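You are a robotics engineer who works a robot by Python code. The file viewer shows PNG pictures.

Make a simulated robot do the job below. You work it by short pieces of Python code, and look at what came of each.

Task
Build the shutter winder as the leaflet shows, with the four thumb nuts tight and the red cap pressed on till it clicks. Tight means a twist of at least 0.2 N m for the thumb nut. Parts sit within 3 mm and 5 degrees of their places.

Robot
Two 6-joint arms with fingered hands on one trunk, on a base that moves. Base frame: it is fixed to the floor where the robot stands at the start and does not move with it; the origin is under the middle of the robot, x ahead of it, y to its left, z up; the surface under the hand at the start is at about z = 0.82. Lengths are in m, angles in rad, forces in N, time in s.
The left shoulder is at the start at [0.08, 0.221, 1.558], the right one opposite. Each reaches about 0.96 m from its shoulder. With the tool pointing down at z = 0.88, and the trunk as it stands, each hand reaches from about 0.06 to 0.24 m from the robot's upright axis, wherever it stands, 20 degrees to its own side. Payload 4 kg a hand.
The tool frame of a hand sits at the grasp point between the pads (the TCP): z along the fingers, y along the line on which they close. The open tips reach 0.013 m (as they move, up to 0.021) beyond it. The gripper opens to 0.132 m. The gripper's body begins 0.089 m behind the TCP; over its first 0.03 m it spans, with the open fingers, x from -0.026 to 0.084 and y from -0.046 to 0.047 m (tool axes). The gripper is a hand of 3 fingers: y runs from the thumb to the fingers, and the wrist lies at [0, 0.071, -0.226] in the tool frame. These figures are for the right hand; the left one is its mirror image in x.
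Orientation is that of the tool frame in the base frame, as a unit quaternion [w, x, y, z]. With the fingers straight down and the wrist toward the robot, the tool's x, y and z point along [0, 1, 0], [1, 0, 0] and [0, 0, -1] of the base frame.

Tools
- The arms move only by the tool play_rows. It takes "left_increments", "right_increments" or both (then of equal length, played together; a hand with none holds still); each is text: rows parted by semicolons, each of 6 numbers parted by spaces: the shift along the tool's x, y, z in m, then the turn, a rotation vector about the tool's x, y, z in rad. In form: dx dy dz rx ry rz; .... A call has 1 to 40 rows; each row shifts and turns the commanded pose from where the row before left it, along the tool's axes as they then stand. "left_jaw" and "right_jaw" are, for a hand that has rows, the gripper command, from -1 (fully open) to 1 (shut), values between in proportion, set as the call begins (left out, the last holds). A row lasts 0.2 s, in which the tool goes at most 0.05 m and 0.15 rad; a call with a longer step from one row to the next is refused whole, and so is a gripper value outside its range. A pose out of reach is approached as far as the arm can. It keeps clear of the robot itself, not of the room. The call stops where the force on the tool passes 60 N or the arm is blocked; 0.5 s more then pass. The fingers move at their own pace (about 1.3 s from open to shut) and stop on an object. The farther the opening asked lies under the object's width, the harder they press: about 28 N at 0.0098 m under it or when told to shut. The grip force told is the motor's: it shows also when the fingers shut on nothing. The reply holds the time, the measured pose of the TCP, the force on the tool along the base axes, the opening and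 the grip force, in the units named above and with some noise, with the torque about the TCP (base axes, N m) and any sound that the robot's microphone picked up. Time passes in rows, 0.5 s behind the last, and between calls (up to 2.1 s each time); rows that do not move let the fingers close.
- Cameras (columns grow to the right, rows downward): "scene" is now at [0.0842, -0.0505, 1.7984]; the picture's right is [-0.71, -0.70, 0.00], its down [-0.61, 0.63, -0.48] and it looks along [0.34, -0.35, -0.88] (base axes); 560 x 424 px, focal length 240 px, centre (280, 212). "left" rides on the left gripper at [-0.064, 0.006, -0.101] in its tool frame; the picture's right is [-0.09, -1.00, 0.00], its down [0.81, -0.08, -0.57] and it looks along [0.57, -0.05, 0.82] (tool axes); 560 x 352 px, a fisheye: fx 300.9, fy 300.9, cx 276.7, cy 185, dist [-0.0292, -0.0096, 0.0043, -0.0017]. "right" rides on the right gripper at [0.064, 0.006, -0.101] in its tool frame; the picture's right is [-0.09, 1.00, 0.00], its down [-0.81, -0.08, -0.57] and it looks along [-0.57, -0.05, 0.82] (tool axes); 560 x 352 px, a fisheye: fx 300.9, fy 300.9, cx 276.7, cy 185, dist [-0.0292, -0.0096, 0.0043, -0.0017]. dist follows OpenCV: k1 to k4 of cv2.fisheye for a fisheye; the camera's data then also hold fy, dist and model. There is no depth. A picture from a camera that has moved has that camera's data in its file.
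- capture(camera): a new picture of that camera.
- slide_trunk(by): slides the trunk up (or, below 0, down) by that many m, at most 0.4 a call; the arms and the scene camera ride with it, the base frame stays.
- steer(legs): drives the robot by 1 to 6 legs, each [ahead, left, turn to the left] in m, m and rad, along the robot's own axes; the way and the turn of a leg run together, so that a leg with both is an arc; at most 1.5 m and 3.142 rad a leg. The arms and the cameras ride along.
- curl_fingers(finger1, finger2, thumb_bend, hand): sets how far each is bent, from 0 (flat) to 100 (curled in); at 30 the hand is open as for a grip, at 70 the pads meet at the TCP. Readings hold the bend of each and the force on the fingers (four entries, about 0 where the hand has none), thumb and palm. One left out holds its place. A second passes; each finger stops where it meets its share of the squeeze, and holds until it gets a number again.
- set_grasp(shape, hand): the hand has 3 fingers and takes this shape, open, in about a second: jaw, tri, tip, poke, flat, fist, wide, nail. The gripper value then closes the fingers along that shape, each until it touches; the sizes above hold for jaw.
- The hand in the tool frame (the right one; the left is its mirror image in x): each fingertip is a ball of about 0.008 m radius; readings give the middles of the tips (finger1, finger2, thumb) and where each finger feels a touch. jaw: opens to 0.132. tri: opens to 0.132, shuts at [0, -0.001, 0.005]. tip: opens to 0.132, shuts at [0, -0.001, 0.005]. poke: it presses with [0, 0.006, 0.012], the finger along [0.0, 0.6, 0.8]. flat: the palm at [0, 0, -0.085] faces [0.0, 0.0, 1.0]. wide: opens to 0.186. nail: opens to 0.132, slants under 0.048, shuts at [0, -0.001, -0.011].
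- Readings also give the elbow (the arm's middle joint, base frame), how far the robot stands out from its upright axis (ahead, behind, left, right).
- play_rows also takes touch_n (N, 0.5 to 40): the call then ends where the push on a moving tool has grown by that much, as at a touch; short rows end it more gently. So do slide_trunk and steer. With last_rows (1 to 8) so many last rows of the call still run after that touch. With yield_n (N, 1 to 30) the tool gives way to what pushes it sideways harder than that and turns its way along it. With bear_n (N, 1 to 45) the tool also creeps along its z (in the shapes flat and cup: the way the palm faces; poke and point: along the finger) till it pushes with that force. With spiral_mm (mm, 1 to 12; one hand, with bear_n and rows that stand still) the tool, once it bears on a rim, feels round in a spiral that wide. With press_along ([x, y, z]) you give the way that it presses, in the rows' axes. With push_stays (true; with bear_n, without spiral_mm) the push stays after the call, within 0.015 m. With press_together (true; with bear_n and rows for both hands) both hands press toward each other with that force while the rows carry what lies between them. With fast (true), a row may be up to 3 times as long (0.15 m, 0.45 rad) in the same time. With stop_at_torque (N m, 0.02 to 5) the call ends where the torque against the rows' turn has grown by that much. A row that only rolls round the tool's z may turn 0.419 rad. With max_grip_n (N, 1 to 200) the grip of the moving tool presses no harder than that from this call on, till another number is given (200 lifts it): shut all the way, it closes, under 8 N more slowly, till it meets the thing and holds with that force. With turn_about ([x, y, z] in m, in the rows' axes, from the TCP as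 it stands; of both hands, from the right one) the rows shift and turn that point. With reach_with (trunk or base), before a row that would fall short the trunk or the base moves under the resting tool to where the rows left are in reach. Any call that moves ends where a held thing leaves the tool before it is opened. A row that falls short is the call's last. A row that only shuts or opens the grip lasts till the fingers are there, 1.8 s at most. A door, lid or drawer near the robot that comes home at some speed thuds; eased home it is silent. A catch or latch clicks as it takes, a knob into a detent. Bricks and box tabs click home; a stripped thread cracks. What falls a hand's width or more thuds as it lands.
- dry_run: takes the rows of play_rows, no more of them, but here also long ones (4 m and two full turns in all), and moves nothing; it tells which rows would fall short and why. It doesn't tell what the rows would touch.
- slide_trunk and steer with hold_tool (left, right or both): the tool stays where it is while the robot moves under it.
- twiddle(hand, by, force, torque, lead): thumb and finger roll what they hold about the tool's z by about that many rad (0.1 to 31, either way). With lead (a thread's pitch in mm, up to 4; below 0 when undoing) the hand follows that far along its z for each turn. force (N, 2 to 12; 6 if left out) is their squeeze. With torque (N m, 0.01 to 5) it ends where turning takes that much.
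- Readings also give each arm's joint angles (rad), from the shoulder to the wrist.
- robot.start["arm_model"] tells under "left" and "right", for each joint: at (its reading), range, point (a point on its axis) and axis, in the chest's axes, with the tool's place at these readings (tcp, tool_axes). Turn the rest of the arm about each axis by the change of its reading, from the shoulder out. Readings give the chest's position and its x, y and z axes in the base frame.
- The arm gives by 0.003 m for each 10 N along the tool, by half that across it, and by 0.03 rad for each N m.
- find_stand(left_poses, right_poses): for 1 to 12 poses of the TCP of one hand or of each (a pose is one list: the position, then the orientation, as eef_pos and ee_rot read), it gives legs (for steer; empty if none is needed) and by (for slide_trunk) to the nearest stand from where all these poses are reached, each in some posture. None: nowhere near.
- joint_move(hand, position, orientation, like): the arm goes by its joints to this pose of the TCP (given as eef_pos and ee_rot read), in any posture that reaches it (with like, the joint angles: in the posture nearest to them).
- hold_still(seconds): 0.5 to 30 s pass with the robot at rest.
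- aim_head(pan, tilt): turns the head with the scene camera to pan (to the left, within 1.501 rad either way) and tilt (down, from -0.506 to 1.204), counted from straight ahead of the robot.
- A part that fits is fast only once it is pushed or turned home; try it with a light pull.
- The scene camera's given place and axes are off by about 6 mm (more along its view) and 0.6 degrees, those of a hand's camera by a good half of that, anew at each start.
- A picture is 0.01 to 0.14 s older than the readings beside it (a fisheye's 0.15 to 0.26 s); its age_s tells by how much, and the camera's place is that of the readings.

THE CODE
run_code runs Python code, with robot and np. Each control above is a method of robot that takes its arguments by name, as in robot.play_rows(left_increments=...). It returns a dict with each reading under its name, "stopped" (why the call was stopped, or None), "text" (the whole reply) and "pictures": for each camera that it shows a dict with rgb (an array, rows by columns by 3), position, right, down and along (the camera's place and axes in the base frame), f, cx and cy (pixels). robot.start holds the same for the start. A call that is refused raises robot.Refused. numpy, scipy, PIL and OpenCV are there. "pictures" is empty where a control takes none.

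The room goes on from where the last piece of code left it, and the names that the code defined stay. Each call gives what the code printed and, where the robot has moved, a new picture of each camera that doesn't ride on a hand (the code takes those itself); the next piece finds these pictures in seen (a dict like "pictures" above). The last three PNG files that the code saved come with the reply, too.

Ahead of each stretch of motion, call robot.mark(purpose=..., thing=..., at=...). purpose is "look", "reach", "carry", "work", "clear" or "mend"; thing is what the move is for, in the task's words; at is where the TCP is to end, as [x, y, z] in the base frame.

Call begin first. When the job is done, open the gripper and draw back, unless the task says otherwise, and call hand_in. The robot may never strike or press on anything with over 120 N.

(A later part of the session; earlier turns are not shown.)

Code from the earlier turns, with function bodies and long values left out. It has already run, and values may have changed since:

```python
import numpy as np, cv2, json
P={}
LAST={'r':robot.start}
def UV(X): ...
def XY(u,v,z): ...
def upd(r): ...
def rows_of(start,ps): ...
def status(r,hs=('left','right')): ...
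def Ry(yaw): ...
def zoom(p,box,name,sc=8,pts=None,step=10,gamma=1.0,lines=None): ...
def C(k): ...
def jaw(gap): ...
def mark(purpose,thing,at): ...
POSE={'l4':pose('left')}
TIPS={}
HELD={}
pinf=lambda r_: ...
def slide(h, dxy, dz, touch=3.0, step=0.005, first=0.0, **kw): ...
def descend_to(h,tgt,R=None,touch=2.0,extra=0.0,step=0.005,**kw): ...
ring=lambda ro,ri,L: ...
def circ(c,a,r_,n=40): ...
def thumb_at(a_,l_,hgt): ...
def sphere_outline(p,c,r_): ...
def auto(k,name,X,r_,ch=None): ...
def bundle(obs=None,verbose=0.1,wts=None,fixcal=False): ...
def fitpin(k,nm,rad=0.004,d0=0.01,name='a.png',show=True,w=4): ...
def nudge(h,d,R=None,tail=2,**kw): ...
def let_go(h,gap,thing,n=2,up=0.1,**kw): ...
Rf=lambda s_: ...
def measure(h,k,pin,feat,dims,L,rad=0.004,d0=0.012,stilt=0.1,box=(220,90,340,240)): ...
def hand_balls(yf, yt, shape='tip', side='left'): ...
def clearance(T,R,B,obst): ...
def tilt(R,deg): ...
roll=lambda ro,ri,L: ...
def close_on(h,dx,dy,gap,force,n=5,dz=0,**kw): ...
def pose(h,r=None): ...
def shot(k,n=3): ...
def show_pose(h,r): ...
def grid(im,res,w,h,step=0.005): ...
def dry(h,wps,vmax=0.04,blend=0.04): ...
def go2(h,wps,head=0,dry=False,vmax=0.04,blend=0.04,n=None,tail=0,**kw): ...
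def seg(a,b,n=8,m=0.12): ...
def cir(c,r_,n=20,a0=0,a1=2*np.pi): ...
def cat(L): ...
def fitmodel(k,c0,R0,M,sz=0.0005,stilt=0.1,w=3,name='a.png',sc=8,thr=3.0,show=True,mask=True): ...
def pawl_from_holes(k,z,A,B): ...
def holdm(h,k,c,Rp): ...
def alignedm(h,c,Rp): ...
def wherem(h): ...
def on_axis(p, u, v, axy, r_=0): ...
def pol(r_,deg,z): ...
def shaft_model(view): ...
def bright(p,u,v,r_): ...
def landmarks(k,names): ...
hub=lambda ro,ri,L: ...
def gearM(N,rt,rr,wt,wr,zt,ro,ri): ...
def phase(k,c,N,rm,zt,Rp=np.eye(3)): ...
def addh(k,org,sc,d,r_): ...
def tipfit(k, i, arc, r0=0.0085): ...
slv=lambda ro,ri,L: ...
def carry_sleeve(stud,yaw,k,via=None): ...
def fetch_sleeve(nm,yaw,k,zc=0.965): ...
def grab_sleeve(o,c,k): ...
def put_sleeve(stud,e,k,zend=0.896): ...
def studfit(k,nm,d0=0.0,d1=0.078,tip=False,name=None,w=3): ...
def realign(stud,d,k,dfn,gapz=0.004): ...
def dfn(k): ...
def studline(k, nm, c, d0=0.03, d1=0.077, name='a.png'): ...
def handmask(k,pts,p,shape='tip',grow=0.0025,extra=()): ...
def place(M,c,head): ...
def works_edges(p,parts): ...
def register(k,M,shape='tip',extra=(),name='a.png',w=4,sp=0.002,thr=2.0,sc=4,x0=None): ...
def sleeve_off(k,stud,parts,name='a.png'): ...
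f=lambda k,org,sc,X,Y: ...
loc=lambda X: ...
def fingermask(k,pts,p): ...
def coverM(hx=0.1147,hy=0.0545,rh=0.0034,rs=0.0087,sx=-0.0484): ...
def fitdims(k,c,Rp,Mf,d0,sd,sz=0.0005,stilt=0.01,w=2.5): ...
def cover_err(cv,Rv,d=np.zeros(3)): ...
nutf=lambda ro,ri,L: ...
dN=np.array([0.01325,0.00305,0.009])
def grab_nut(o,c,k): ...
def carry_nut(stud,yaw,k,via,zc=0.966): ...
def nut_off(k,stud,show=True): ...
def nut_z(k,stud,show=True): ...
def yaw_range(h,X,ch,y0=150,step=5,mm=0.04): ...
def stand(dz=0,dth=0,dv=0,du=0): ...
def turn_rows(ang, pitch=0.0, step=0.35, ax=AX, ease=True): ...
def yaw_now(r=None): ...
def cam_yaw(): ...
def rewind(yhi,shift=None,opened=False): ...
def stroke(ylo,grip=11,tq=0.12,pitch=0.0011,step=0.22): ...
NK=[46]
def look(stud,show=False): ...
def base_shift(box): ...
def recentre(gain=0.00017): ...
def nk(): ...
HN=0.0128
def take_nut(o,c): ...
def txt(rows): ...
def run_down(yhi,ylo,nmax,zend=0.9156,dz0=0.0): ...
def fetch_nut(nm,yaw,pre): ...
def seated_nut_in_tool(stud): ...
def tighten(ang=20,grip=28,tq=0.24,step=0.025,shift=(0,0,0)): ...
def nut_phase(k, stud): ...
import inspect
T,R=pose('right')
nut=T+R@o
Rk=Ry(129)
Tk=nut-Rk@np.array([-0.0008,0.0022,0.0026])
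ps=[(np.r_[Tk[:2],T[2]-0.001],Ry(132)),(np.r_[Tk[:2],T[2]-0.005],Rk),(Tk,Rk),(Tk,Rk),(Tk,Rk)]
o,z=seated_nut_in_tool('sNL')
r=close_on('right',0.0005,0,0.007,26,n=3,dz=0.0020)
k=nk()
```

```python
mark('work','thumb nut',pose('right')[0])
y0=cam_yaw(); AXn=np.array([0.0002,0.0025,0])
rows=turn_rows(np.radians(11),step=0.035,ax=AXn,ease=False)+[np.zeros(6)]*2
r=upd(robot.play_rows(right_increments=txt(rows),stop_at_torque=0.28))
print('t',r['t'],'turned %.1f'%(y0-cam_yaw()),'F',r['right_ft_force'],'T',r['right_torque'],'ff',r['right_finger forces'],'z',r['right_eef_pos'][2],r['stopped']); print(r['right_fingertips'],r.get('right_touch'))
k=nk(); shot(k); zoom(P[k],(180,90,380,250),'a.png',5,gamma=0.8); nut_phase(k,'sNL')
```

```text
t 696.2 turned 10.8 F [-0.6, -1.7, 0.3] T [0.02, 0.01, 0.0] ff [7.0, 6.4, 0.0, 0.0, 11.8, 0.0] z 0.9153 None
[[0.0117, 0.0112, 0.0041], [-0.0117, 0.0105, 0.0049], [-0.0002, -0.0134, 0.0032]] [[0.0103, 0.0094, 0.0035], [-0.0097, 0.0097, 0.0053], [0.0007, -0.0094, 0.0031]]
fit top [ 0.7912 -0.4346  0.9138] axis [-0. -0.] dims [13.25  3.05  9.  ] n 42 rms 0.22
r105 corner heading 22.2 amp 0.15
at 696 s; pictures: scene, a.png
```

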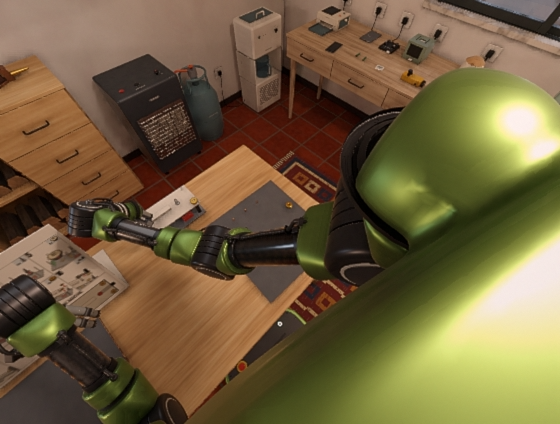

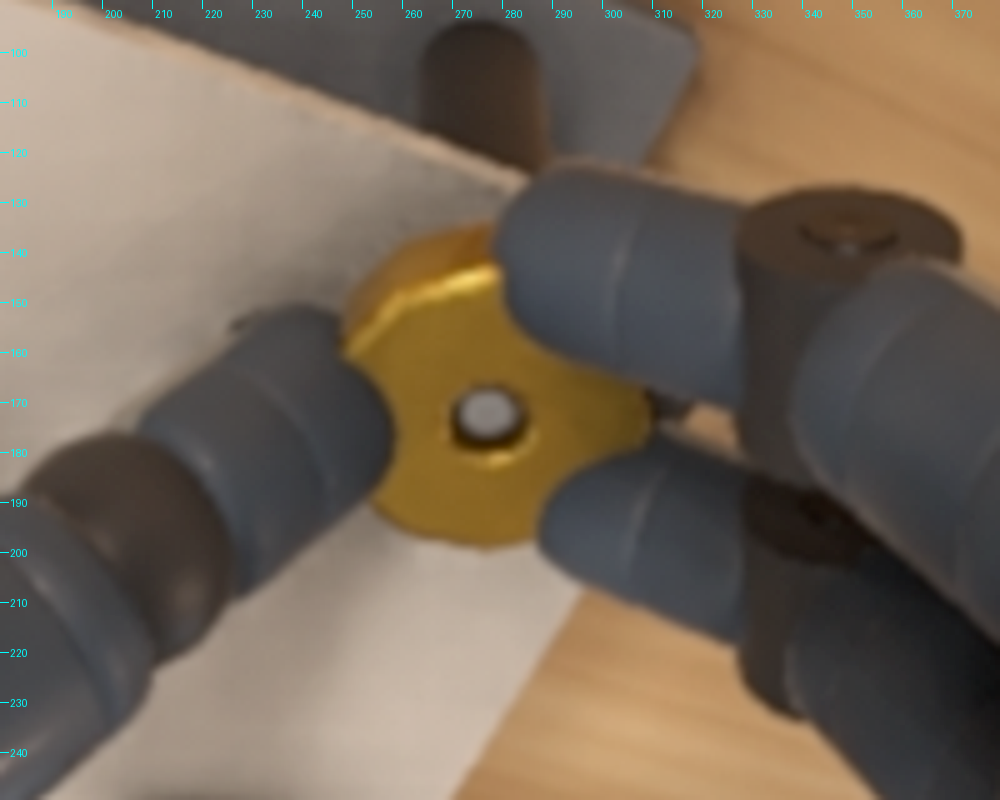

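```python
print(HN,dN)
for i in range(66,106):
    k='r%d'%i
    if k not in P or k not in TIPS: continue
    T,R=POSE[k]; t=np.array(TIPS[k]); uv=UV(T); yaw=np.degrees(np.arctan2(UV(R[:,1])[1],UV(R[:,1])[0]))
    print(k,np.round(uv,4),'yaw %.0f'%yaw,'sum %.1f'%(1000*((t[0,1]+t[1,1])/2-t[2,1])),np.round(t[:,1]*1000,1),np.round(t[:,2]*1000,1))
print(LAST['r']['text'][:1800])
```

```text
0.0128 [0.0132 0.0031 0.009 ]
r66 [ 0.7869 -0.6287  0.9163] yaw 79 sum 33.2 [ 18.3  15.8 -16.2] [5.3 4.9 4.4]
r67 [ 0.7873 -0.6283  0.9166] yaw 79 sum 32.9 [ 17.5  16.  -16.1] [5.5 5.  3.1]
r68 [ 0.7878 -0.6295  0.9172] yaw 79 sum 32.8 [ 17.9  15.3 -16.2] [5.3 5.8 2.6]
r69 [ 0.7879 -0.6281  0.9175] yaw 79 sum 33.8 [ 17.3  17.6 -16.3] [4.8 4.7 2.9]
r70 [ 0.7861 -0.6287  0.9182] yaw 79 sum 32.0 [ 16.8  16.4 -15.4] [4.5 4.8 3. ]
r71 [ 0.7863 -0.628   0.9163] yaw 79 sum 32.4 [ 16.8  17.2 -15.4] [5.2 5.5 3.2]
r72 [ 0.7858 -0.6287  0.9172] yaw 79 sum 33.8 [ 17.4  17.7 -16.2] [4.5 5.  3.1]
r73 [ 0.7867 -0.6272  0.9175] yaw 79 sum 33.3 [ 17.3  15.6 -16.9] [5.3 5.2 2.2]
r74 [ 0.785  -0.6281  0.9166] yaw 79 sum 32.1 [ 16.8  16.9 -15.3] [5.2 5.1 4.2]
r75 [ 0.7841 -0.6274  0.9153] yaw 79 sum 28.7 [ 15.6  14.7 -13.5] [5.2 4.6 3.4]
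r76 [ 0.7866 -0.6285  0.9172] yaw 79 sum 34.5 [ 17.9  16.7 -17.2] [3.6 4.9 3.3]
r77 [ 0.7884 -0.6269  0.916 ] yaw 118 sum 32.6 [ 16.8  16.2 -16.1] [5.2 5.1 4.4]
r78 [ 0.7859 -0.6289  0.9158] yaw 78 sum 31.4 [ 15.5  16.2 -15.6] [4.8 5.1 2.7]
r79 [ 0.6071 -0.8872  0.8456] yaw 112 sum 59.3 [ 29.1  29.1 -30.2] [5.3 5.1 4.3]
r80 [ 0.6075 -0.8881  0.8423] yaw 112 sum 31.4 [ 15.5  16.2 -15.5] [5.5 4.8 2.9]
r81 [ 0.7903 -0.4374  0.9353] yaw -175 sum 31.6 [ 15.9  16.2 -15.5] [4.9 4.8 2.9]
r82 [ 0.791  -0.4357  0.93  ] yaw -175 sum 31.6 [ 15.9  16.2 -15.5] [4.9 4.8 2.9]
r83 [ 0.7911 -0.4346  0.9262] yaw -175 sum 31.6 [ 15.9  16.2 -15.5] [4.9 4.8 2.9]
r84 [ 0.7924 -0.4355  0.9168] yaw -175 sum 31.6 [ 15.9  16.2 -15.5] [4.9 4.8 2.9]
r85 [ 0.7892 -0.4379  0.9176] yaw 76 sum 35.6 [ 17.5  16.9 -18.4] [4.9 5.  3.2]
r86 [ 0.7886 -0.4383  0.9147] yaw 76 sum 29.3 [ 15.9  14.9 -13.9] [4.5 4.2 3.1]
r87 [ 0.7881 -0.4387  0.9166] yaw 76 sum 34.1 [ 15.7  18.1 -17.2] [5.7 5.2 2.9]
r88 [ 0.7876 -0.4386  0.9165] yaw 76 sum 30.9 [ 15.2  16.1 -15.3] [4.8 4.7 2.3]
r89 [ 0.7883 -0.4389  0.9159] yaw 76 sum 31.9 [ 16.7  17.1 -15. ] [5.  5.  4.7]
r90 [ 0.7888 -0.4391  0.9154] yaw 76 sum 27.3 [ 12.7  12.8 -14.5] [4.7 4.5 4.4]
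r91 [ 0.7896 -0.4392  0.9169] yaw 76 sum 27.7 [ 14.3  13.  -14.1] [4.  3.1 1.2]
r92 [ 0.7881 -0.4382  0.9147] yaw 76 sum 26.5 [ 12.4  13.7 -13.5] [4.2 5.  3.3]
r93 [ 0.7876 -0.4375  0.9163] yaw 76 sum 27.3 [ 13.7  13.2 -13.9] [4.4 4.9 3.9]
r94 [ 0.7873 -0.4386  0.9165] yaw 75 sum 29.0 [ 14.1  15.8 -14. ] [4.8 4.6 3.8]
r95 [ 0.7852 -0.4375  0.9163] yaw 76 sum 26.8 [  9.5  18.2 -13. ] [3.7 5.7 3.3]
r96 [ 0.7903 -0.4388  0.9157] yaw 160 sum 27.1 [  9.7  14.5 -15. ] [2.6 4.5 3.1]
r97 [ 0.7904 -0.4368  0.9164] yaw 161 sum 49.4 [ 22.7  24.8 -25.6] [5.6 4.7 4.5]
r98 [ 0.7917 -0.4355  0.9157] yaw 156 sum 25.4 [ 11.8  12.6 -13.2] [4.3 4.8 2.5]
r99 [ 0.7911 -0.4407  0.9165] yaw 138 sum 17.0 [-3.  17.6 -9.7] [-2.8  5.9  0.5]
r100 [ 0.7962 -0.4473  0.9173] yaw 138 sum 43.0 [  7.1  28.8 -25. ] [-0.9  6.1  4.3]
r101 [ 0.7962 -0.4473  0.9173] yaw 138 sum 43.0 [  7.1  28.8 -25. ] [-0.9  6.1  4.3]
r102 [ 0.7892 -0.4411  0.928 ] yaw 138 sum 47.6 [ 24.   21.3 -25. ] [5.  5.5 4.3]
r103 [ 0.7897 -0.4357  0.9174] yaw 129 sum 53.2 [ 26.3  26.2 -26.9] [4.7 5.4 3.8]
r104 [ 0.7912 -0.4371  0.9152] yaw 129 sum 26.5 [ 13.   13.3 -13.4] [4.  4.8 3.2]
r105 [ 0.7911 -0.4373  0.9153] yaw 118 sum 24.2 [ 11.2  10.5 -13.4] [4.1 4.9 3.2]
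t: 696.2
left_eef_pos: [0.5901, -0.3056, 1.0197]
left_ee_rot: [0.003, 0.876, -0.483, -0.003]
left_ft_force: [-0.9, -0.1, -0.1]
left_mean force: [-0.12, -0.06, -0.09]
left_torque: [0.01, -0.02, 0.0]
left_finger_gap: 0.0709
left_finger_force: 0.1
left_shape: tip
left_bend: [48.0, 48.0, 48.0]
left_finger forces: [0.0, 0.0, 0.0, 0.0, 0.0, 0.0]
left_fingertips: [[-0.0116, 0.0443, 0.005], [0.0118, 0.0437, 0.0057], [-0.0002, -0.045, 0.0039]]
left_joint angles: [-0.061, 0.084, 0.0, 2.21, -0.497, -1.747, -2.567]
left_elbow: [0.2524, -0.2912, 1.05]
right_eef_pos: [0.7032, -0.568, 0.9153]
right_ee_rot: [-0.003, -0.157, 0.988, 0.002]
right_ft_force: [-0.6, -1.7, 0.3]
right_mean force: [0.72, -2.48, 1.57]
right_torque: [0.02, 0.01, 0.0]
right_finger_gap: 0.011
right_finger_force: 13.2
right_shape: tip
right_bend: [68.0, 68.0, 67.0]
right_finger forces: [7.0, 6.4, 0.0, 0.0, 11.8, 0.0]
right_fingertips: [[0.0117, 0.0112, 0.0041], [-0.0117, 0.0105, 0.0049], [-0.0002, -0.0134, 0.0032]]
right_touch: [[0.0103, 0.0094, 0.0035], [-0.0097, 0.0097, 0.0053], [0.0007, -0.0094, 0.0031]]
right_joint angles: [-0.51, 0.658, 0.0, 1.007, -0.684, -1.649, -1.618]
right_elbow: [0.3508, -0.6277, 1.1459]
right joints allow a turn about the tool's z of: [0.698, -1.396]
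trunk travel left (down, up): [-0.673, 0.167]
robot x, y, heading: [0.0648, -0.4784, -0.18]
stands out: [0.683, 0.29, 0.331, 0.298]
chest position: [0.0733, -0.459, 1.4226]
chest axes: [[0.9835, -0.1808, -0.0027], [0.1807, 0.9834, -0.0138], [0.0052, 0.0131, 0.9999]]
head pan, tilt: [-0.796, 1.063]
at 696 s; pictures: none, as the robot has not moved
```

```python
mark('mend','thumb nut',pose('right')[0]+[0,0,0.0023])
r=upd(robot.play_rows(right_increments=txt([np.zeros(6),np.array([0,0,-0.0023,0,0,0])]),right_jaw=jaw(0.030))); status(r,('right',)); print(r['right_fingertips'],r['right_finger forces'])
r=close_on('right',0,0,0.009,26,n=3)
t=np.array(r['right_fingertips']); print('sum',(t[0,1]+t[1,1])/2-t[2,1])
o,z=seated_nut_in_tool('sNL')
```

```text
t 698.1 stopped None
right uvz [ 0.7907 -0.4344  0.9174] yaw 117.9 tilt [-0.007  0.002] F [0.7, -0.4, 1.0] T [-0.02, 0.02, 0.0] gap 0.0309 gf 0.0
[[0.0116, 0.023, 0.0042], [-0.0128, 0.0232, 0.0058], [-0.0002, -0.0243, 0.0033]] [0.1, 0.1, 0.0, 0.1, 0.1, 0.0]
t 699.7 stopped None
right uvz [ 0.7894 -0.4354  0.916 ] yaw 118.1 tilt [-0.007  0.002] F [0.9, -1.1, -0.7] T [-0.01, -0.01, 0.01] gap 0.0162 gf 14.3
[[0.0122, 0.0158, 0.0054], [-0.0117, 0.0173, 0.0044], [0.0004, -0.0154, 0.0038]] [[0.0075, 0.0123, 0.005], [-0.008, 0.0134, 0.0052], [-0.0002, -0.0104, 0.0047]] [6.2, 8.1, 0.1, 0.1, 15.2, 0.0]
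sum 0.031950000000000006
r106 camera shift [ 3.  -2.8 -1.5] sd [0.06 0.07 0.1 ] n 112 res 0.16
fit top [ 0.7885 -0.4327  0.9143] axis [-0. -0.] dims [13.25  3.05  9.  ] n 51 rms 0.32
in tool [-0.5  2.8  1.7] hand z 0.9144839236103602
at 700 s; pictures: scene, c.png, b.png, a.png
```

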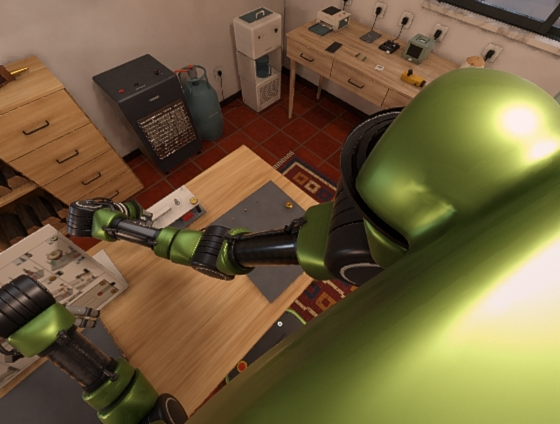

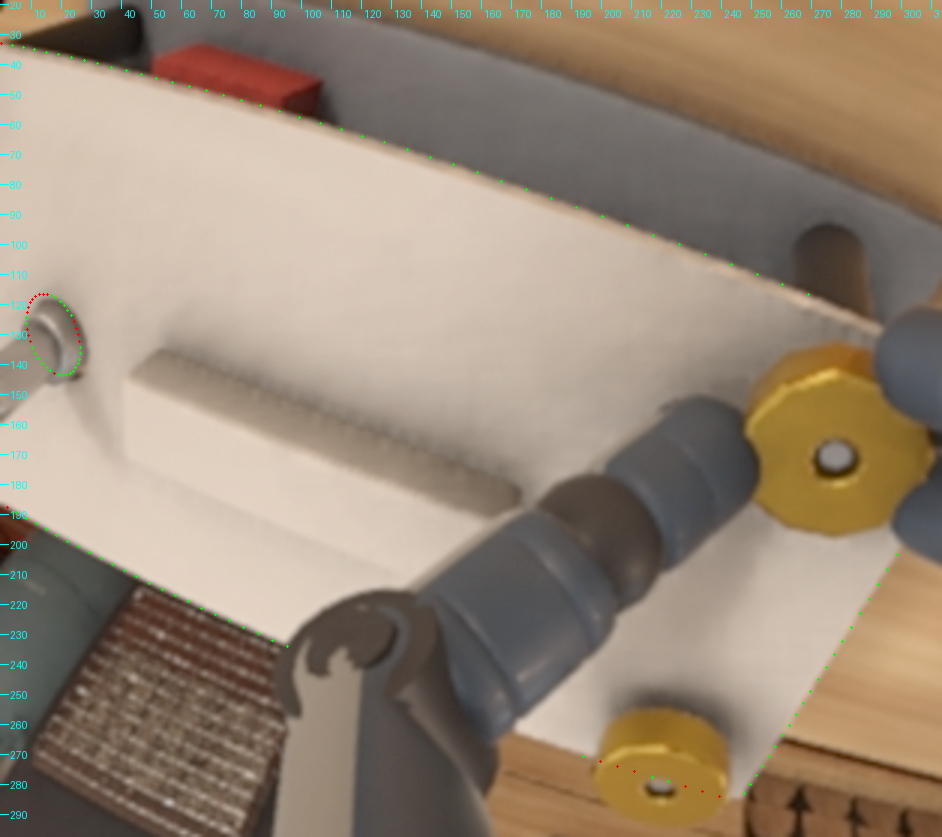

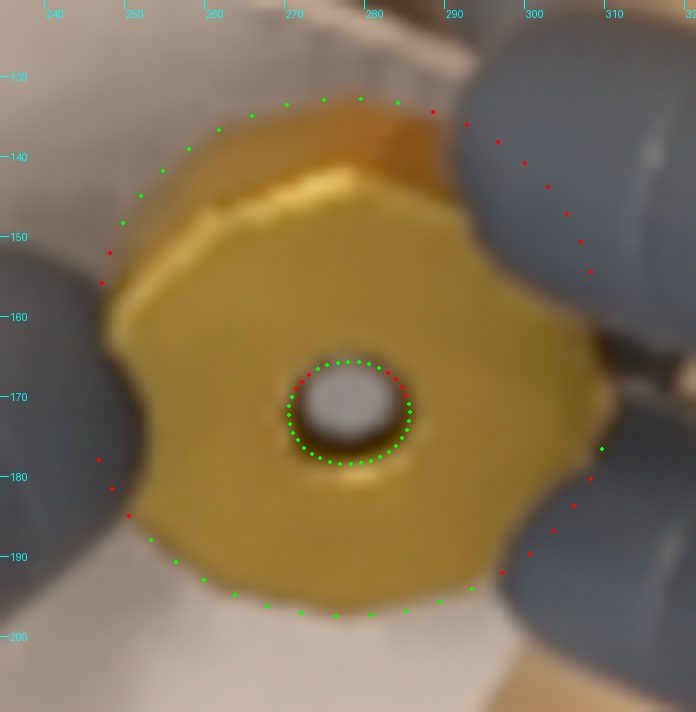

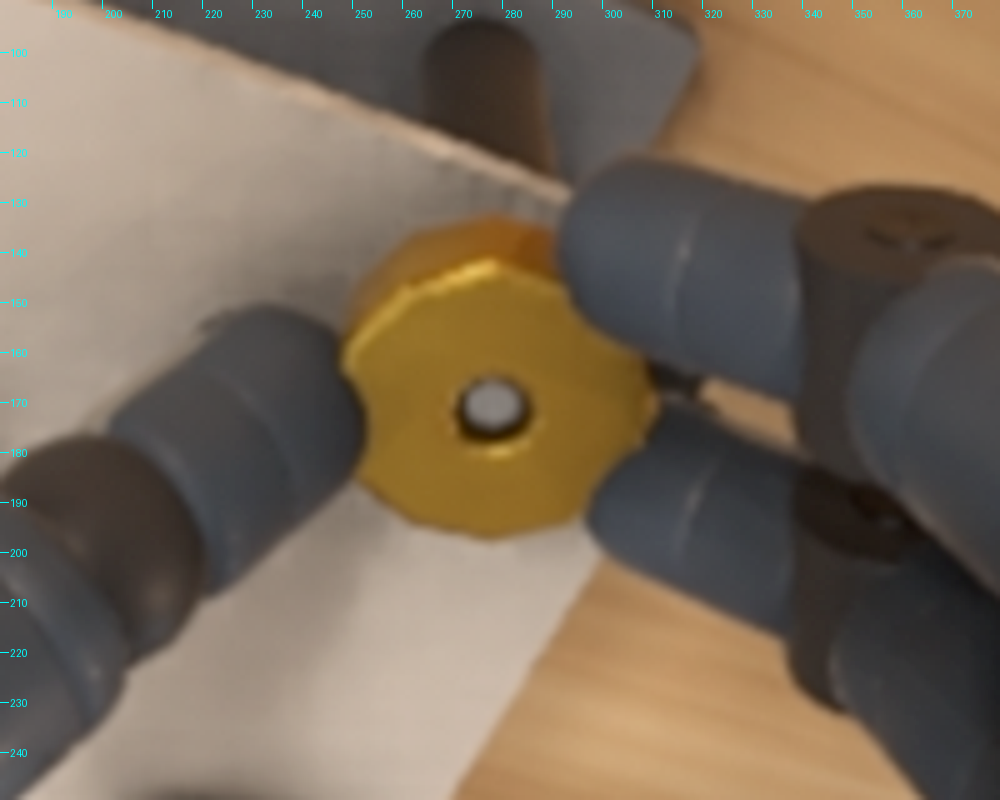

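```python
mark('work','thumb nut',pose('right')[0])
y0=cam_yaw(); AXn=np.array([0.0,0.0028,0])
rows=turn_rows(np.radians(12),step=0.045,ax=AXn,ease=False)
r=upd(robot.play_rows(right_increments=txt(rows),stop_at_torque=0.28))
print('t',r['t'],'turned %.1f'%(y0-cam_yaw()),'F',r['right_ft_force'],'T',r['right_torque'],'ff',r['right_finger forces'],'z',r['right_eef_pos'][2],r['stopped']); print(r['right_fingertips'],r.get('right_touch'))
k=nk(); shot(k); zoom(P[k],(180,90,380,250),'a.png',5,gamma=0.8); nut_phase(k,'sNL'); nut_phase('r106','sNL')
```

```text
t 701.3 turned 7.7 F [2.0, -2.9, -0.1] T [0.05, -0.02, 0.22] ff [13.1, 10.6, 0.0, 0.0, 21.9, 0.0] z 0.9164 stopped in row 5 (right hand): the torque grew by the amount asked; the commanded pose is now the measured one
[[0.0122, 0.0158, 0.0054], [-0.0121, 0.017, 0.0067], [0.0004, -0.0154, 0.0038]] [[0.0076, 0.0132, 0.005], [-0.0086, 0.0124, 0.0064], [0.0017, -0.0096, 0.0039]]
fit top [ 0.7894 -0.4334  0.9138] axis [-0. -0.] dims [13.25  3.05  9.  ] n 52 rms 0.2
r107 corner heading 23.7 amp 0.18
fit top [ 0.7889 -0.4325  0.9138] axis [-0. -0.] dims [13.25  3.05  9.  ] n 51 rms 0.31
r106 corner heading 22.0 amp 0.17
at 701 s; pictures: scene, a.png
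```

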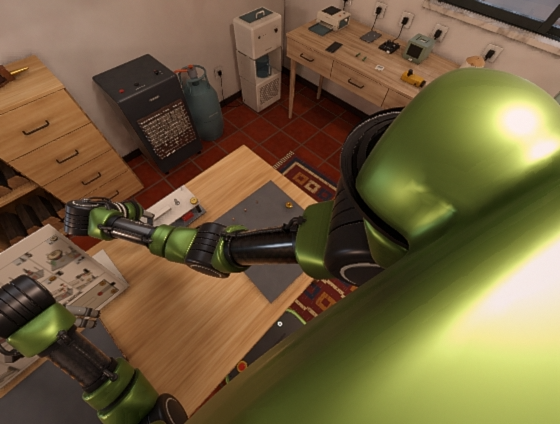

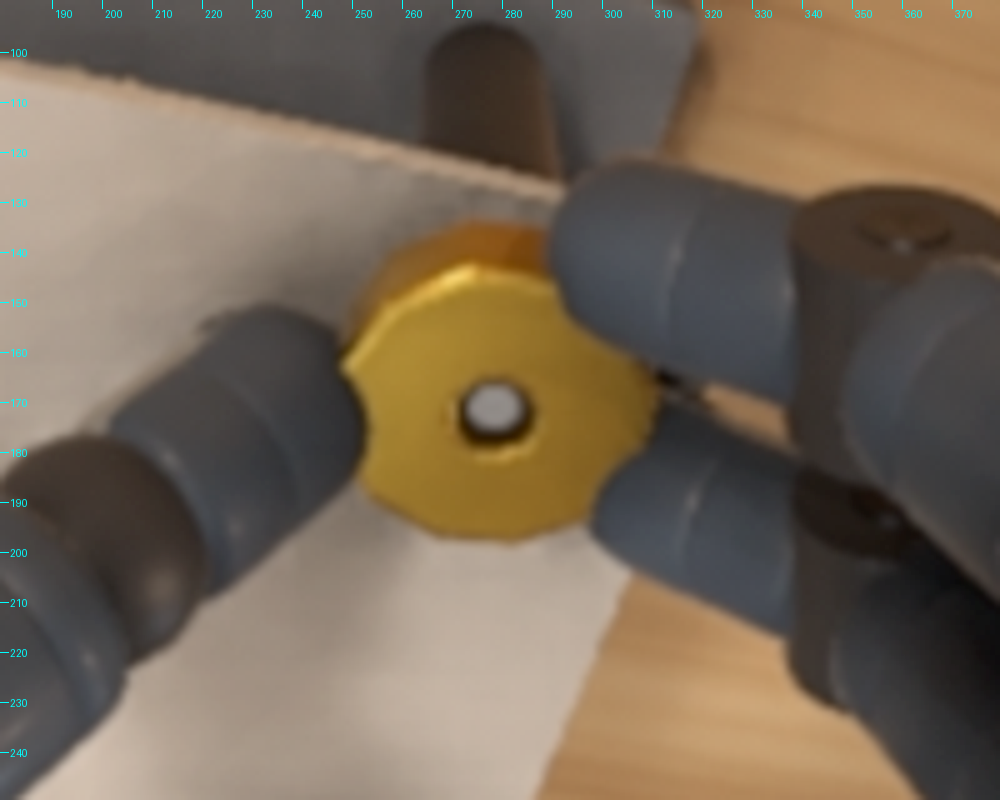

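```python
r=let_go('right',0.042,'thumb nut',n=1,up=0.03)
T,R=pose('right'); print(r['right_fingertips'],r['right_ft_force'])
assert max(r['right_finger forces'])<2
c,o=fetch_nut('n1',110,[(np.r_[T[:2],0.948],R),(XY(0.67,-0.66,0.95),Ry(110))])
```

```text
released 702.4 0.0419 [0.0, 0.0, 0.0, 0.0, 0.0, 0.0]
[[0.0123, 0.0289, 0.0053], [-0.0114, 0.0287, 0.0048], [0.0006, -0.0304, 0.0041]] [0.0, 0.1, 0.5]
t 707.2 stopped None
right uvz [ 0.5459 -0.8914  0.8466] yaw 109.9 tilt [-0.004  0.001] F [-0.1, 0.6, -0.3] T [-0.01, 0.02, 0.03] gap 0.0423 gf 0.0
  err mm [-2.9  2.2  0.1] maxerr 0.0000 minmargin 0.16(end 0.63) elbow zmin 1.049 qend [ 0.49 -0.11  0.    1.85 -0.46 -1.23 -2.37]
fit top [ 0.5483 -0.8908  0.841 ] axis [-0.  0.] dims [13.25  3.05  9.  ] n 71 rms 0.2
in tool [-2.5 -0.3  5.6]
at 707 s; pictures: scene, b.png, a.png
```

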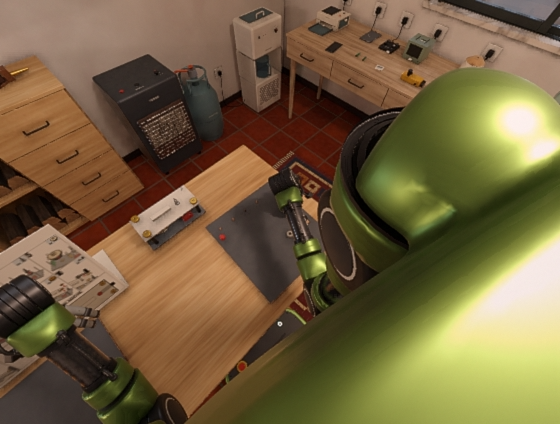

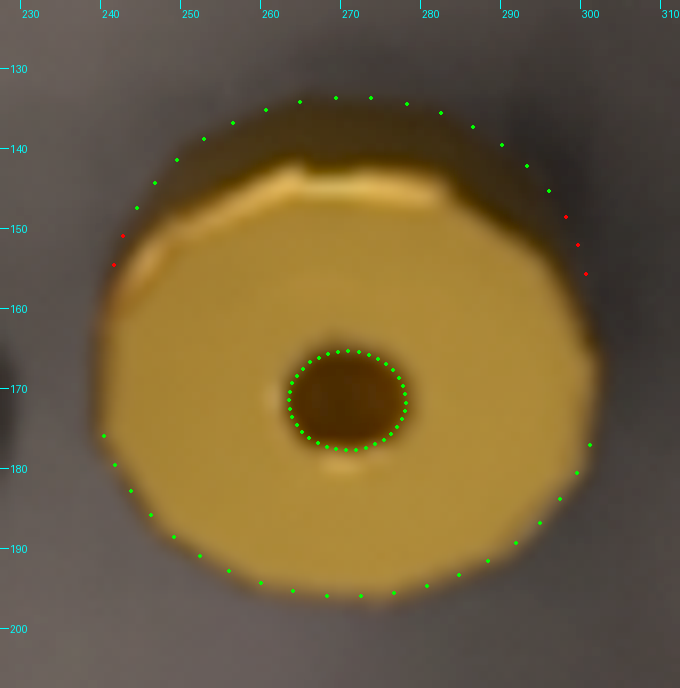

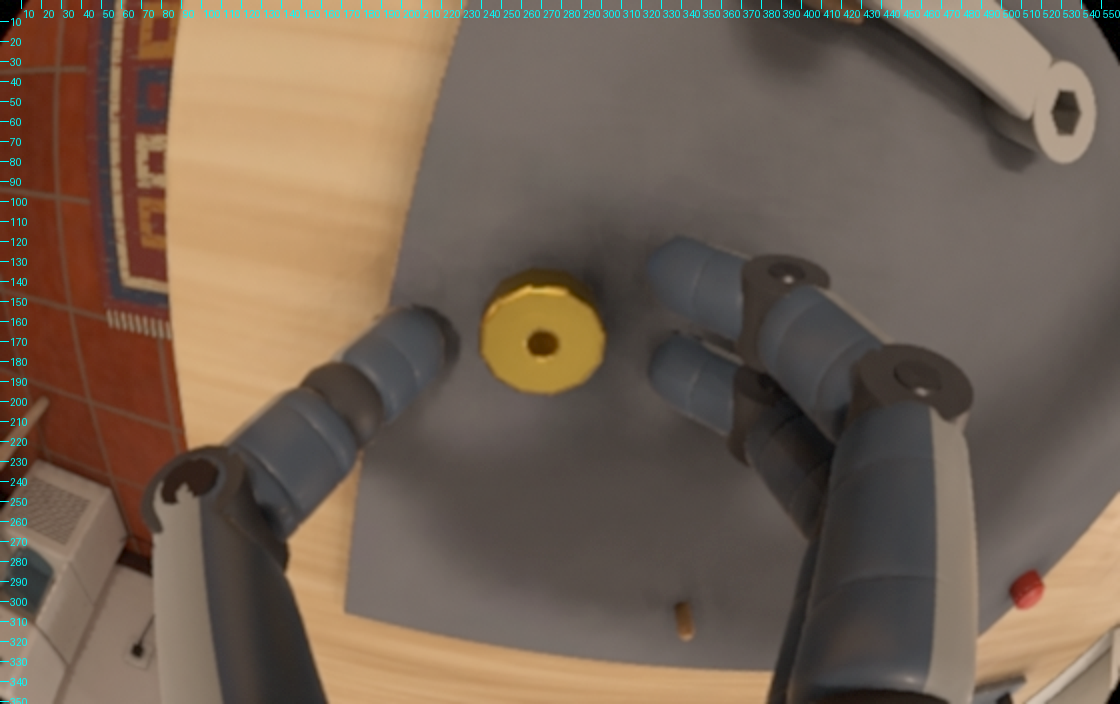

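```python
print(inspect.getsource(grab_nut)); KN1='r%d'%(NK[0]-1); print(KN1)
take_nut(o,c)
```

```text
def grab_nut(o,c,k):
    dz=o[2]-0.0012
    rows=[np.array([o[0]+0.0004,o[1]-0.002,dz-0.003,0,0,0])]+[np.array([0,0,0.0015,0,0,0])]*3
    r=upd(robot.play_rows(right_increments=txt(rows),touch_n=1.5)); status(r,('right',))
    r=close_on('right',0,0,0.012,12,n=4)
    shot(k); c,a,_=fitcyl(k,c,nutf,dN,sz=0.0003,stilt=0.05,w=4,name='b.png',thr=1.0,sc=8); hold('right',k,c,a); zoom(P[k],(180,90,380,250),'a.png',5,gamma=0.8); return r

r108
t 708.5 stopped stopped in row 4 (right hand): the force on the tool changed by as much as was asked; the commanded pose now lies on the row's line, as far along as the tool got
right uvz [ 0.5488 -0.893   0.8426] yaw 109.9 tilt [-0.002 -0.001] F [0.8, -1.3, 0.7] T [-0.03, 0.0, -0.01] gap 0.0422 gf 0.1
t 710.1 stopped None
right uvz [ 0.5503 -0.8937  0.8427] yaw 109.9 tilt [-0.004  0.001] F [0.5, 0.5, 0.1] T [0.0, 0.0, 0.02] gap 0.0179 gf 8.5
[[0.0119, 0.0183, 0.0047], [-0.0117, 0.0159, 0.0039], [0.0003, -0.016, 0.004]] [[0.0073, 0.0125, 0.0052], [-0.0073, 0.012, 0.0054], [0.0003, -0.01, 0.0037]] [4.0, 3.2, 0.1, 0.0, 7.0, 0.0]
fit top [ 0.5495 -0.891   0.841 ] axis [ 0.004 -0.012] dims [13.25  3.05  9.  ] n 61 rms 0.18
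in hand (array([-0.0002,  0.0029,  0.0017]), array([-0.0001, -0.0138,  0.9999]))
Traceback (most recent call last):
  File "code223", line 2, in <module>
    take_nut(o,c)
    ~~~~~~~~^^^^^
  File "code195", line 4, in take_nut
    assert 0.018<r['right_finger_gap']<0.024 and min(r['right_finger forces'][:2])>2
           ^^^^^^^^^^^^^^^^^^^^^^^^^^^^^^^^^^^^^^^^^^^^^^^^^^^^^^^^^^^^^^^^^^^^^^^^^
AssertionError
at 710 s; pictures: scene, b.png, a.png
```

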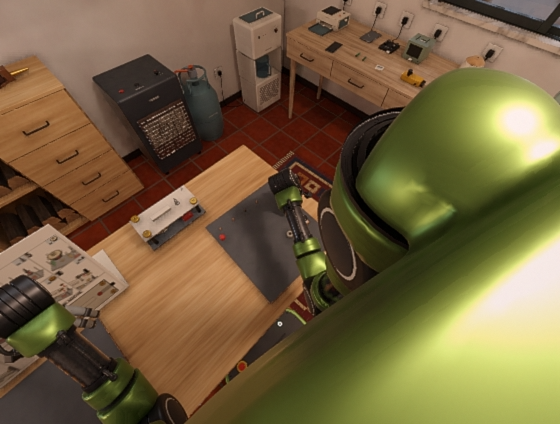

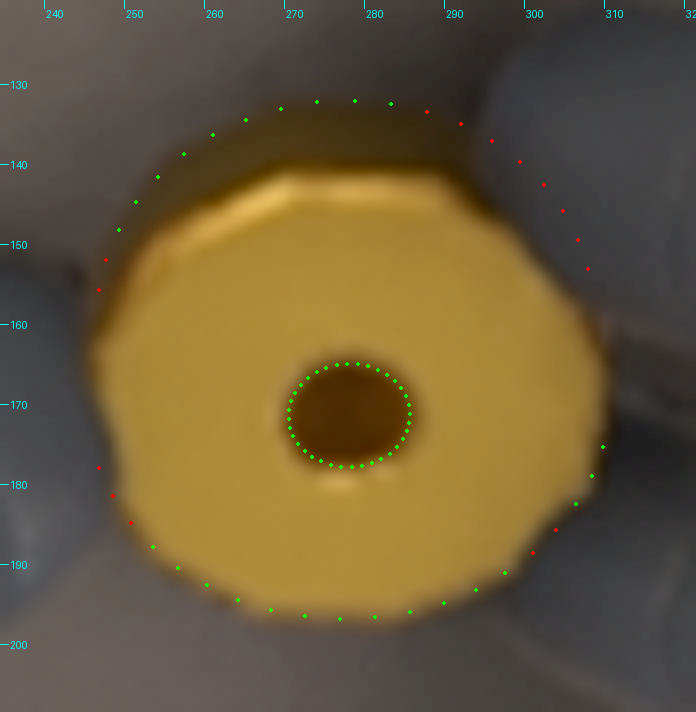

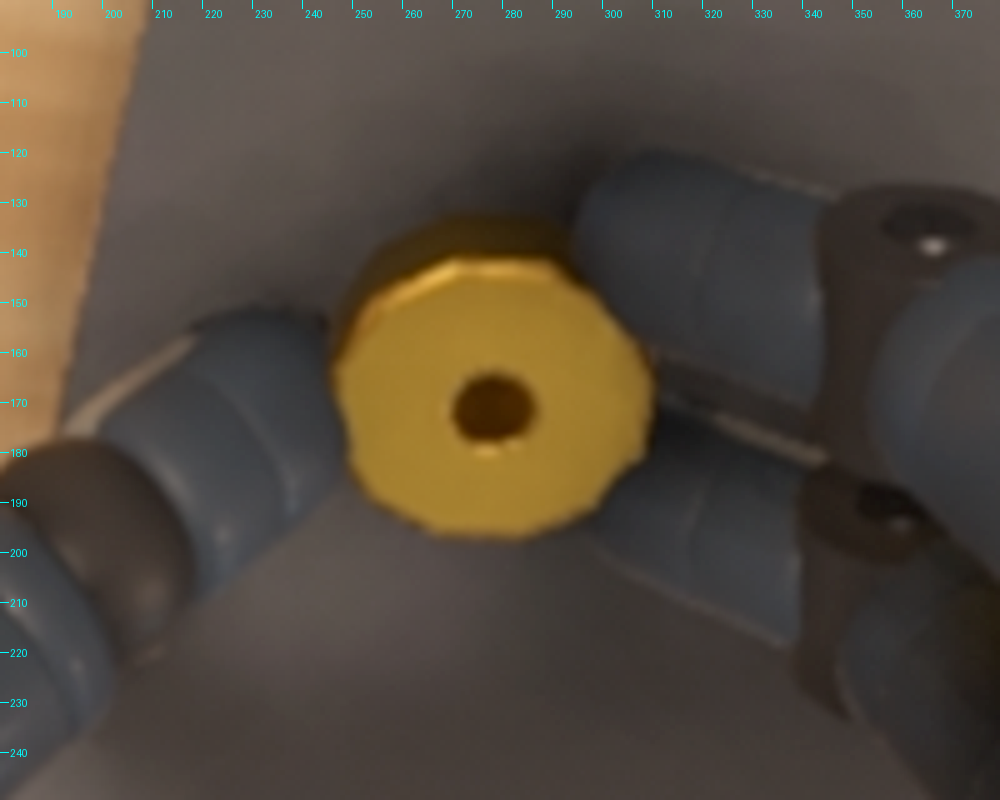

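```python
k='r%d'%(NK[0]-1)
T,R=POSE[k]; ch=HELD['right'][0]; cam=R.T@(C(k)['position']-T); ch=cam+(ch-cam)*(0.0020-cam[2])/(ch[2]-cam[2])
HELD['right']=(ch,R.T@np.array([0,0,-1.])); print(HELD['right'])
FREE=['sFR']
k=nk(); carry_nut('sFR',170,k,(0.72,-0.76),zc=0.955)
e=nut_off(k,'sFR')
```

```text
(array([-0.0004,  0.0029,  0.002 ]), array([ 0.    , -0.0014,  1.    ]))
t 714.6 stopped None
right uvz [ 0.8688 -0.6294  0.934 ] yaw 170.2 tilt [-0.     0.006] F [0.4, -0.1, -0.8] T [-0.03, -0.04, 0.05] gap 0.0193 gf 8.6
  err mm [-0.3 -1.2  0.6] maxerr 0.0000 minmargin 0.14(end 0.15) elbow zmin 1.048 qend [-0.09  0.57  0.    1.19 -0.17 -1.09 -2.85]
[[0.0116, 0.0166, 0.0056], [-0.0124, 0.0164, 0.0045], [0.0003, -0.016, 0.004]] [4.6, 3.1, 0.0, 0.1, 6.8, 0.0]
fit top [ 0.8669 -0.6287  0.932 ] axis [0.002 0.004] dims [13.25  3.05  9.  ] n 59 rms 0.19
r110 camera shift [ 1.4 -0.3 -0.2] sd [0.06 0.09 0.17] n 84 res 0.17
  stud-bottom [-2.   1.6 -7.4] tool [-1.2  2.2  7.4] top in tool [-0.4  2.   2. ]
at 715 s; pictures: scene, a.png, b.png, c.png
```

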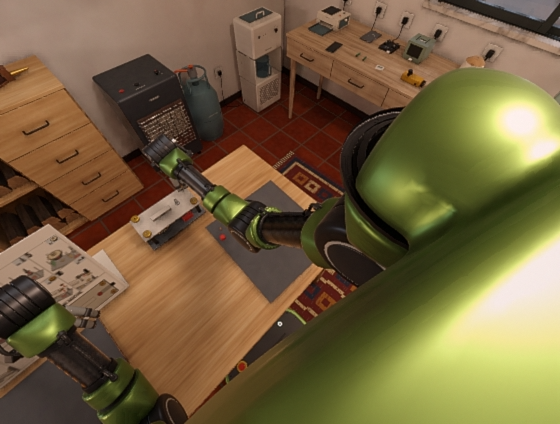

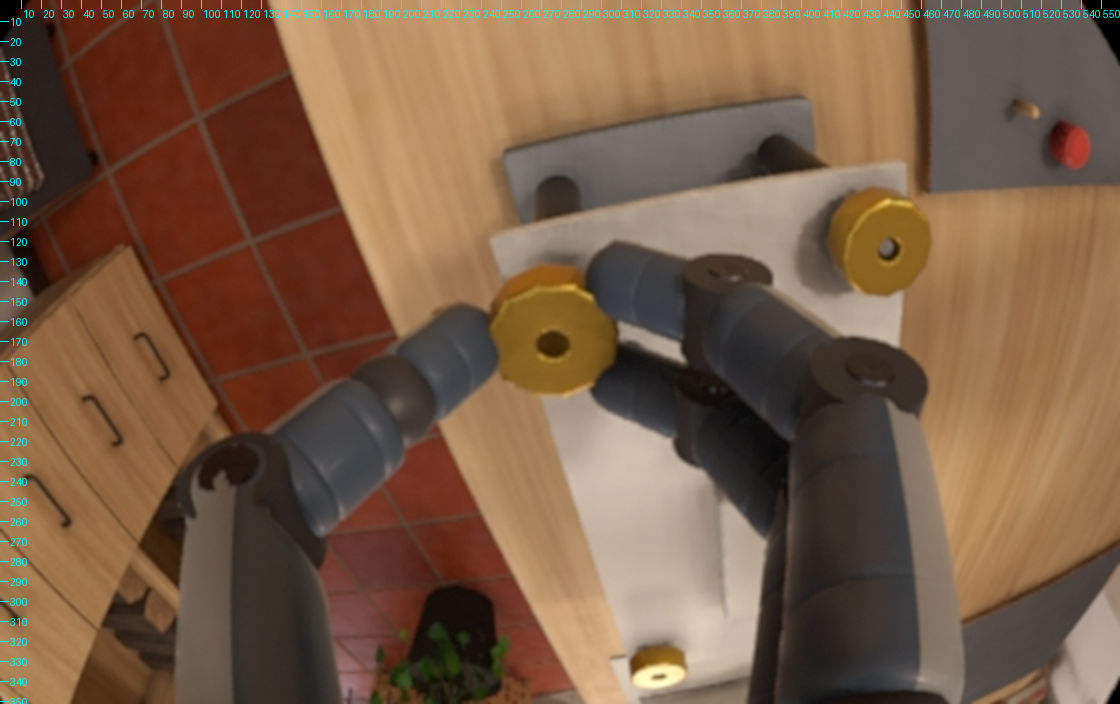

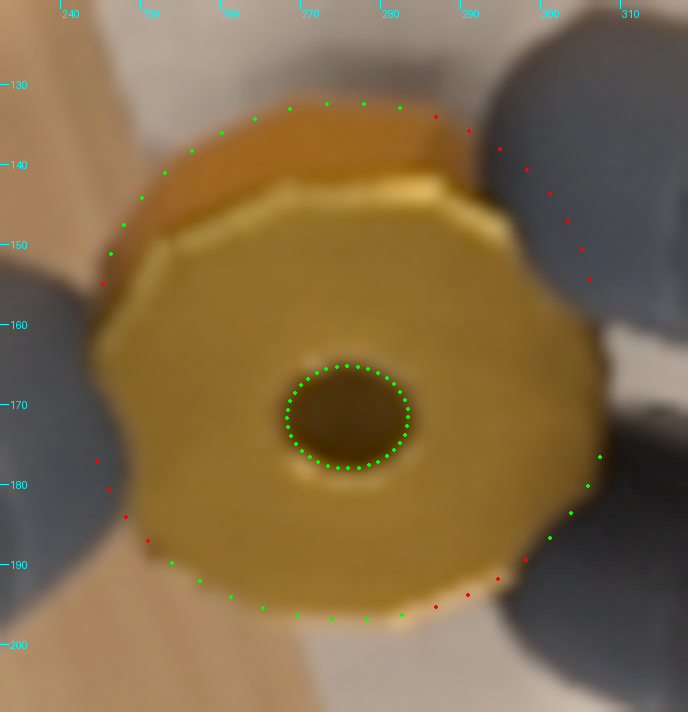

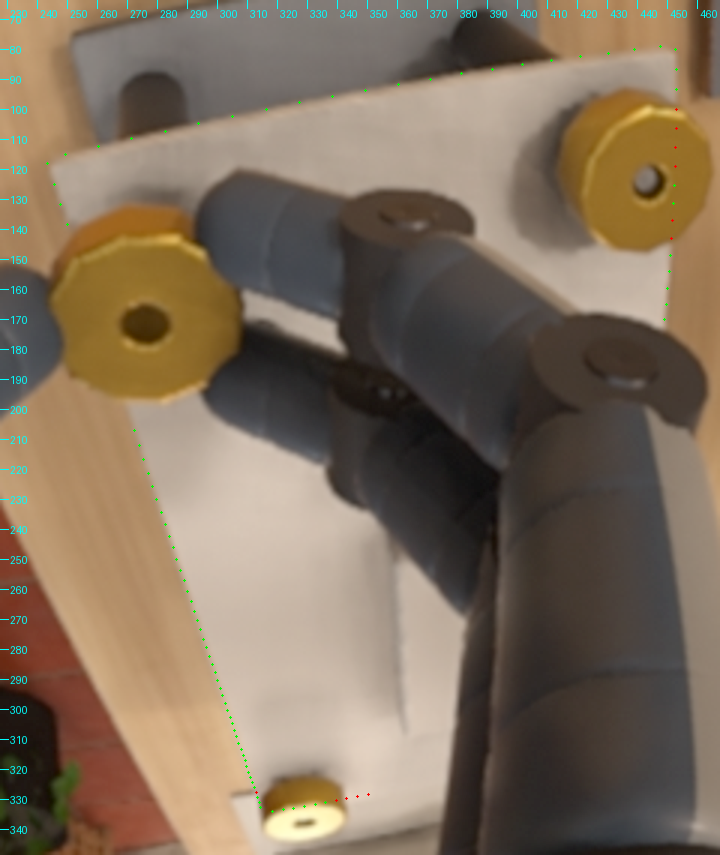

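```python
r=nudge('right',e+[0,0,0.004],tail=3)
k=nk(); shot(k); e=nut_off(k,'sFR')
```

```text
t 715.5 None asked [-2.   1.6 -3.4] moved [-2.3  2.5 -2.5] F [0.2, 0.9, -0.4]
fit top [ 0.8647 -0.6261  0.9295] axis [-0.     0.004] dims [13.25  3.05  9.  ] n 59 rms 0.21
r111 camera shift [ 1.8 -1.6 -0.3] sd [0.06 0.09 0.17] n 84 res 0.15
  stud-bottom [-0.1  0.4 -4.7] tool [-0.3  0.2  4.7] top in tool [-0.4  1.9  2. ]
at 716 s; pictures: scene, b.png, c.png
```

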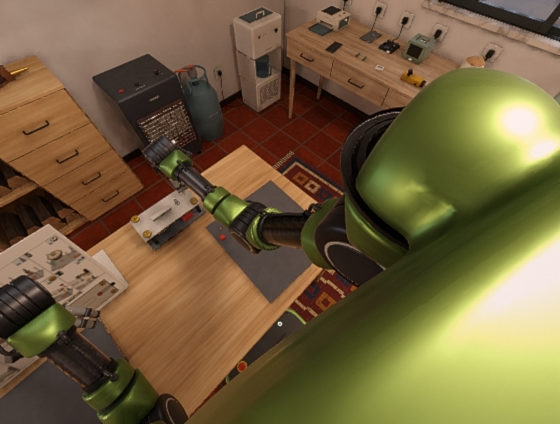

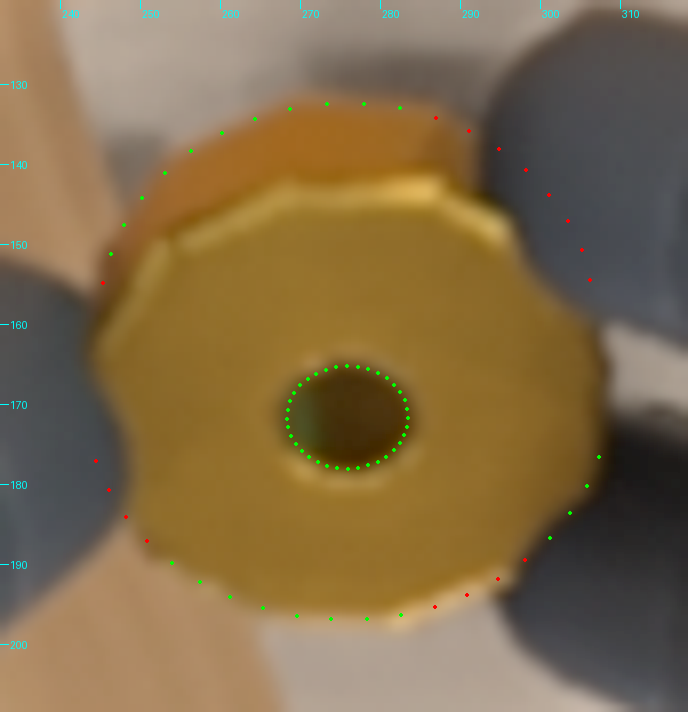

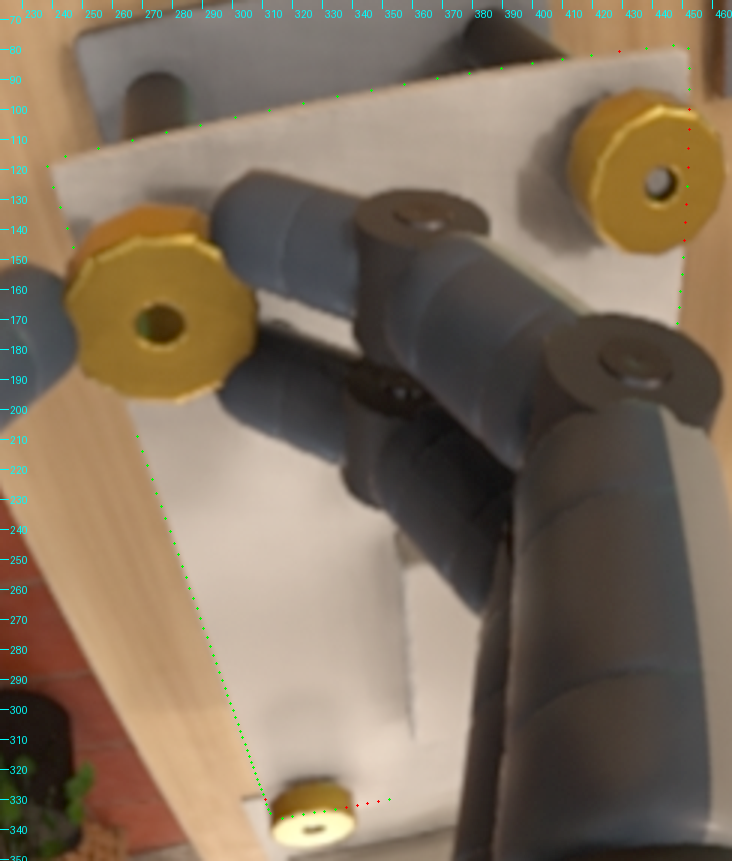

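```python
r=slide('right',e,0.0047+0.009,touch=3.5,step=0.002)
print(r['right_fingertips'],r['right_finger forces'])
k=nk(); shot(k); e=nut_off(k,'sFR')
```

```text
t 717.5 stopped stopped in row 8 (right hand): the force on the tool changed by as much as was asked; the commanded pose now lies on the row's line, as far along as the tool got
right uvz [ 0.8668 -0.6272  0.9259] yaw 170.2 tilt [-0.003  0.006] F [0.0, 0.1, -0.4] T [0.01, 0.01, 0.04] gap 0.0199 gf 10.6
moved [ 0.2664 -0.3592 -5.6   ]
[[0.0116, 0.0166, 0.0056], [-0.0124, 0.0164, 0.0045], [-0.0007, -0.0167, 0.0036]] [6.1, 4.5, 0.0, 0.0, 9.5, 0.0]
fit top [ 0.8647 -0.6261  0.9239] axis [0.002 0.007] dims [13.25  3.05  9.  ] n 54 rms 0.18
r112 camera shift [ 1.5 -0.7  1. ] sd [0.05 0.08 0.14] n 84 res 0.13
  stud-bottom [ 0.2 -0.6 -0.5] tool [ 0.6 -0.3  0.5] top in tool [-0.7  2.2  2. ]
at 718 s; pictures: scene, b.png, c.png
```

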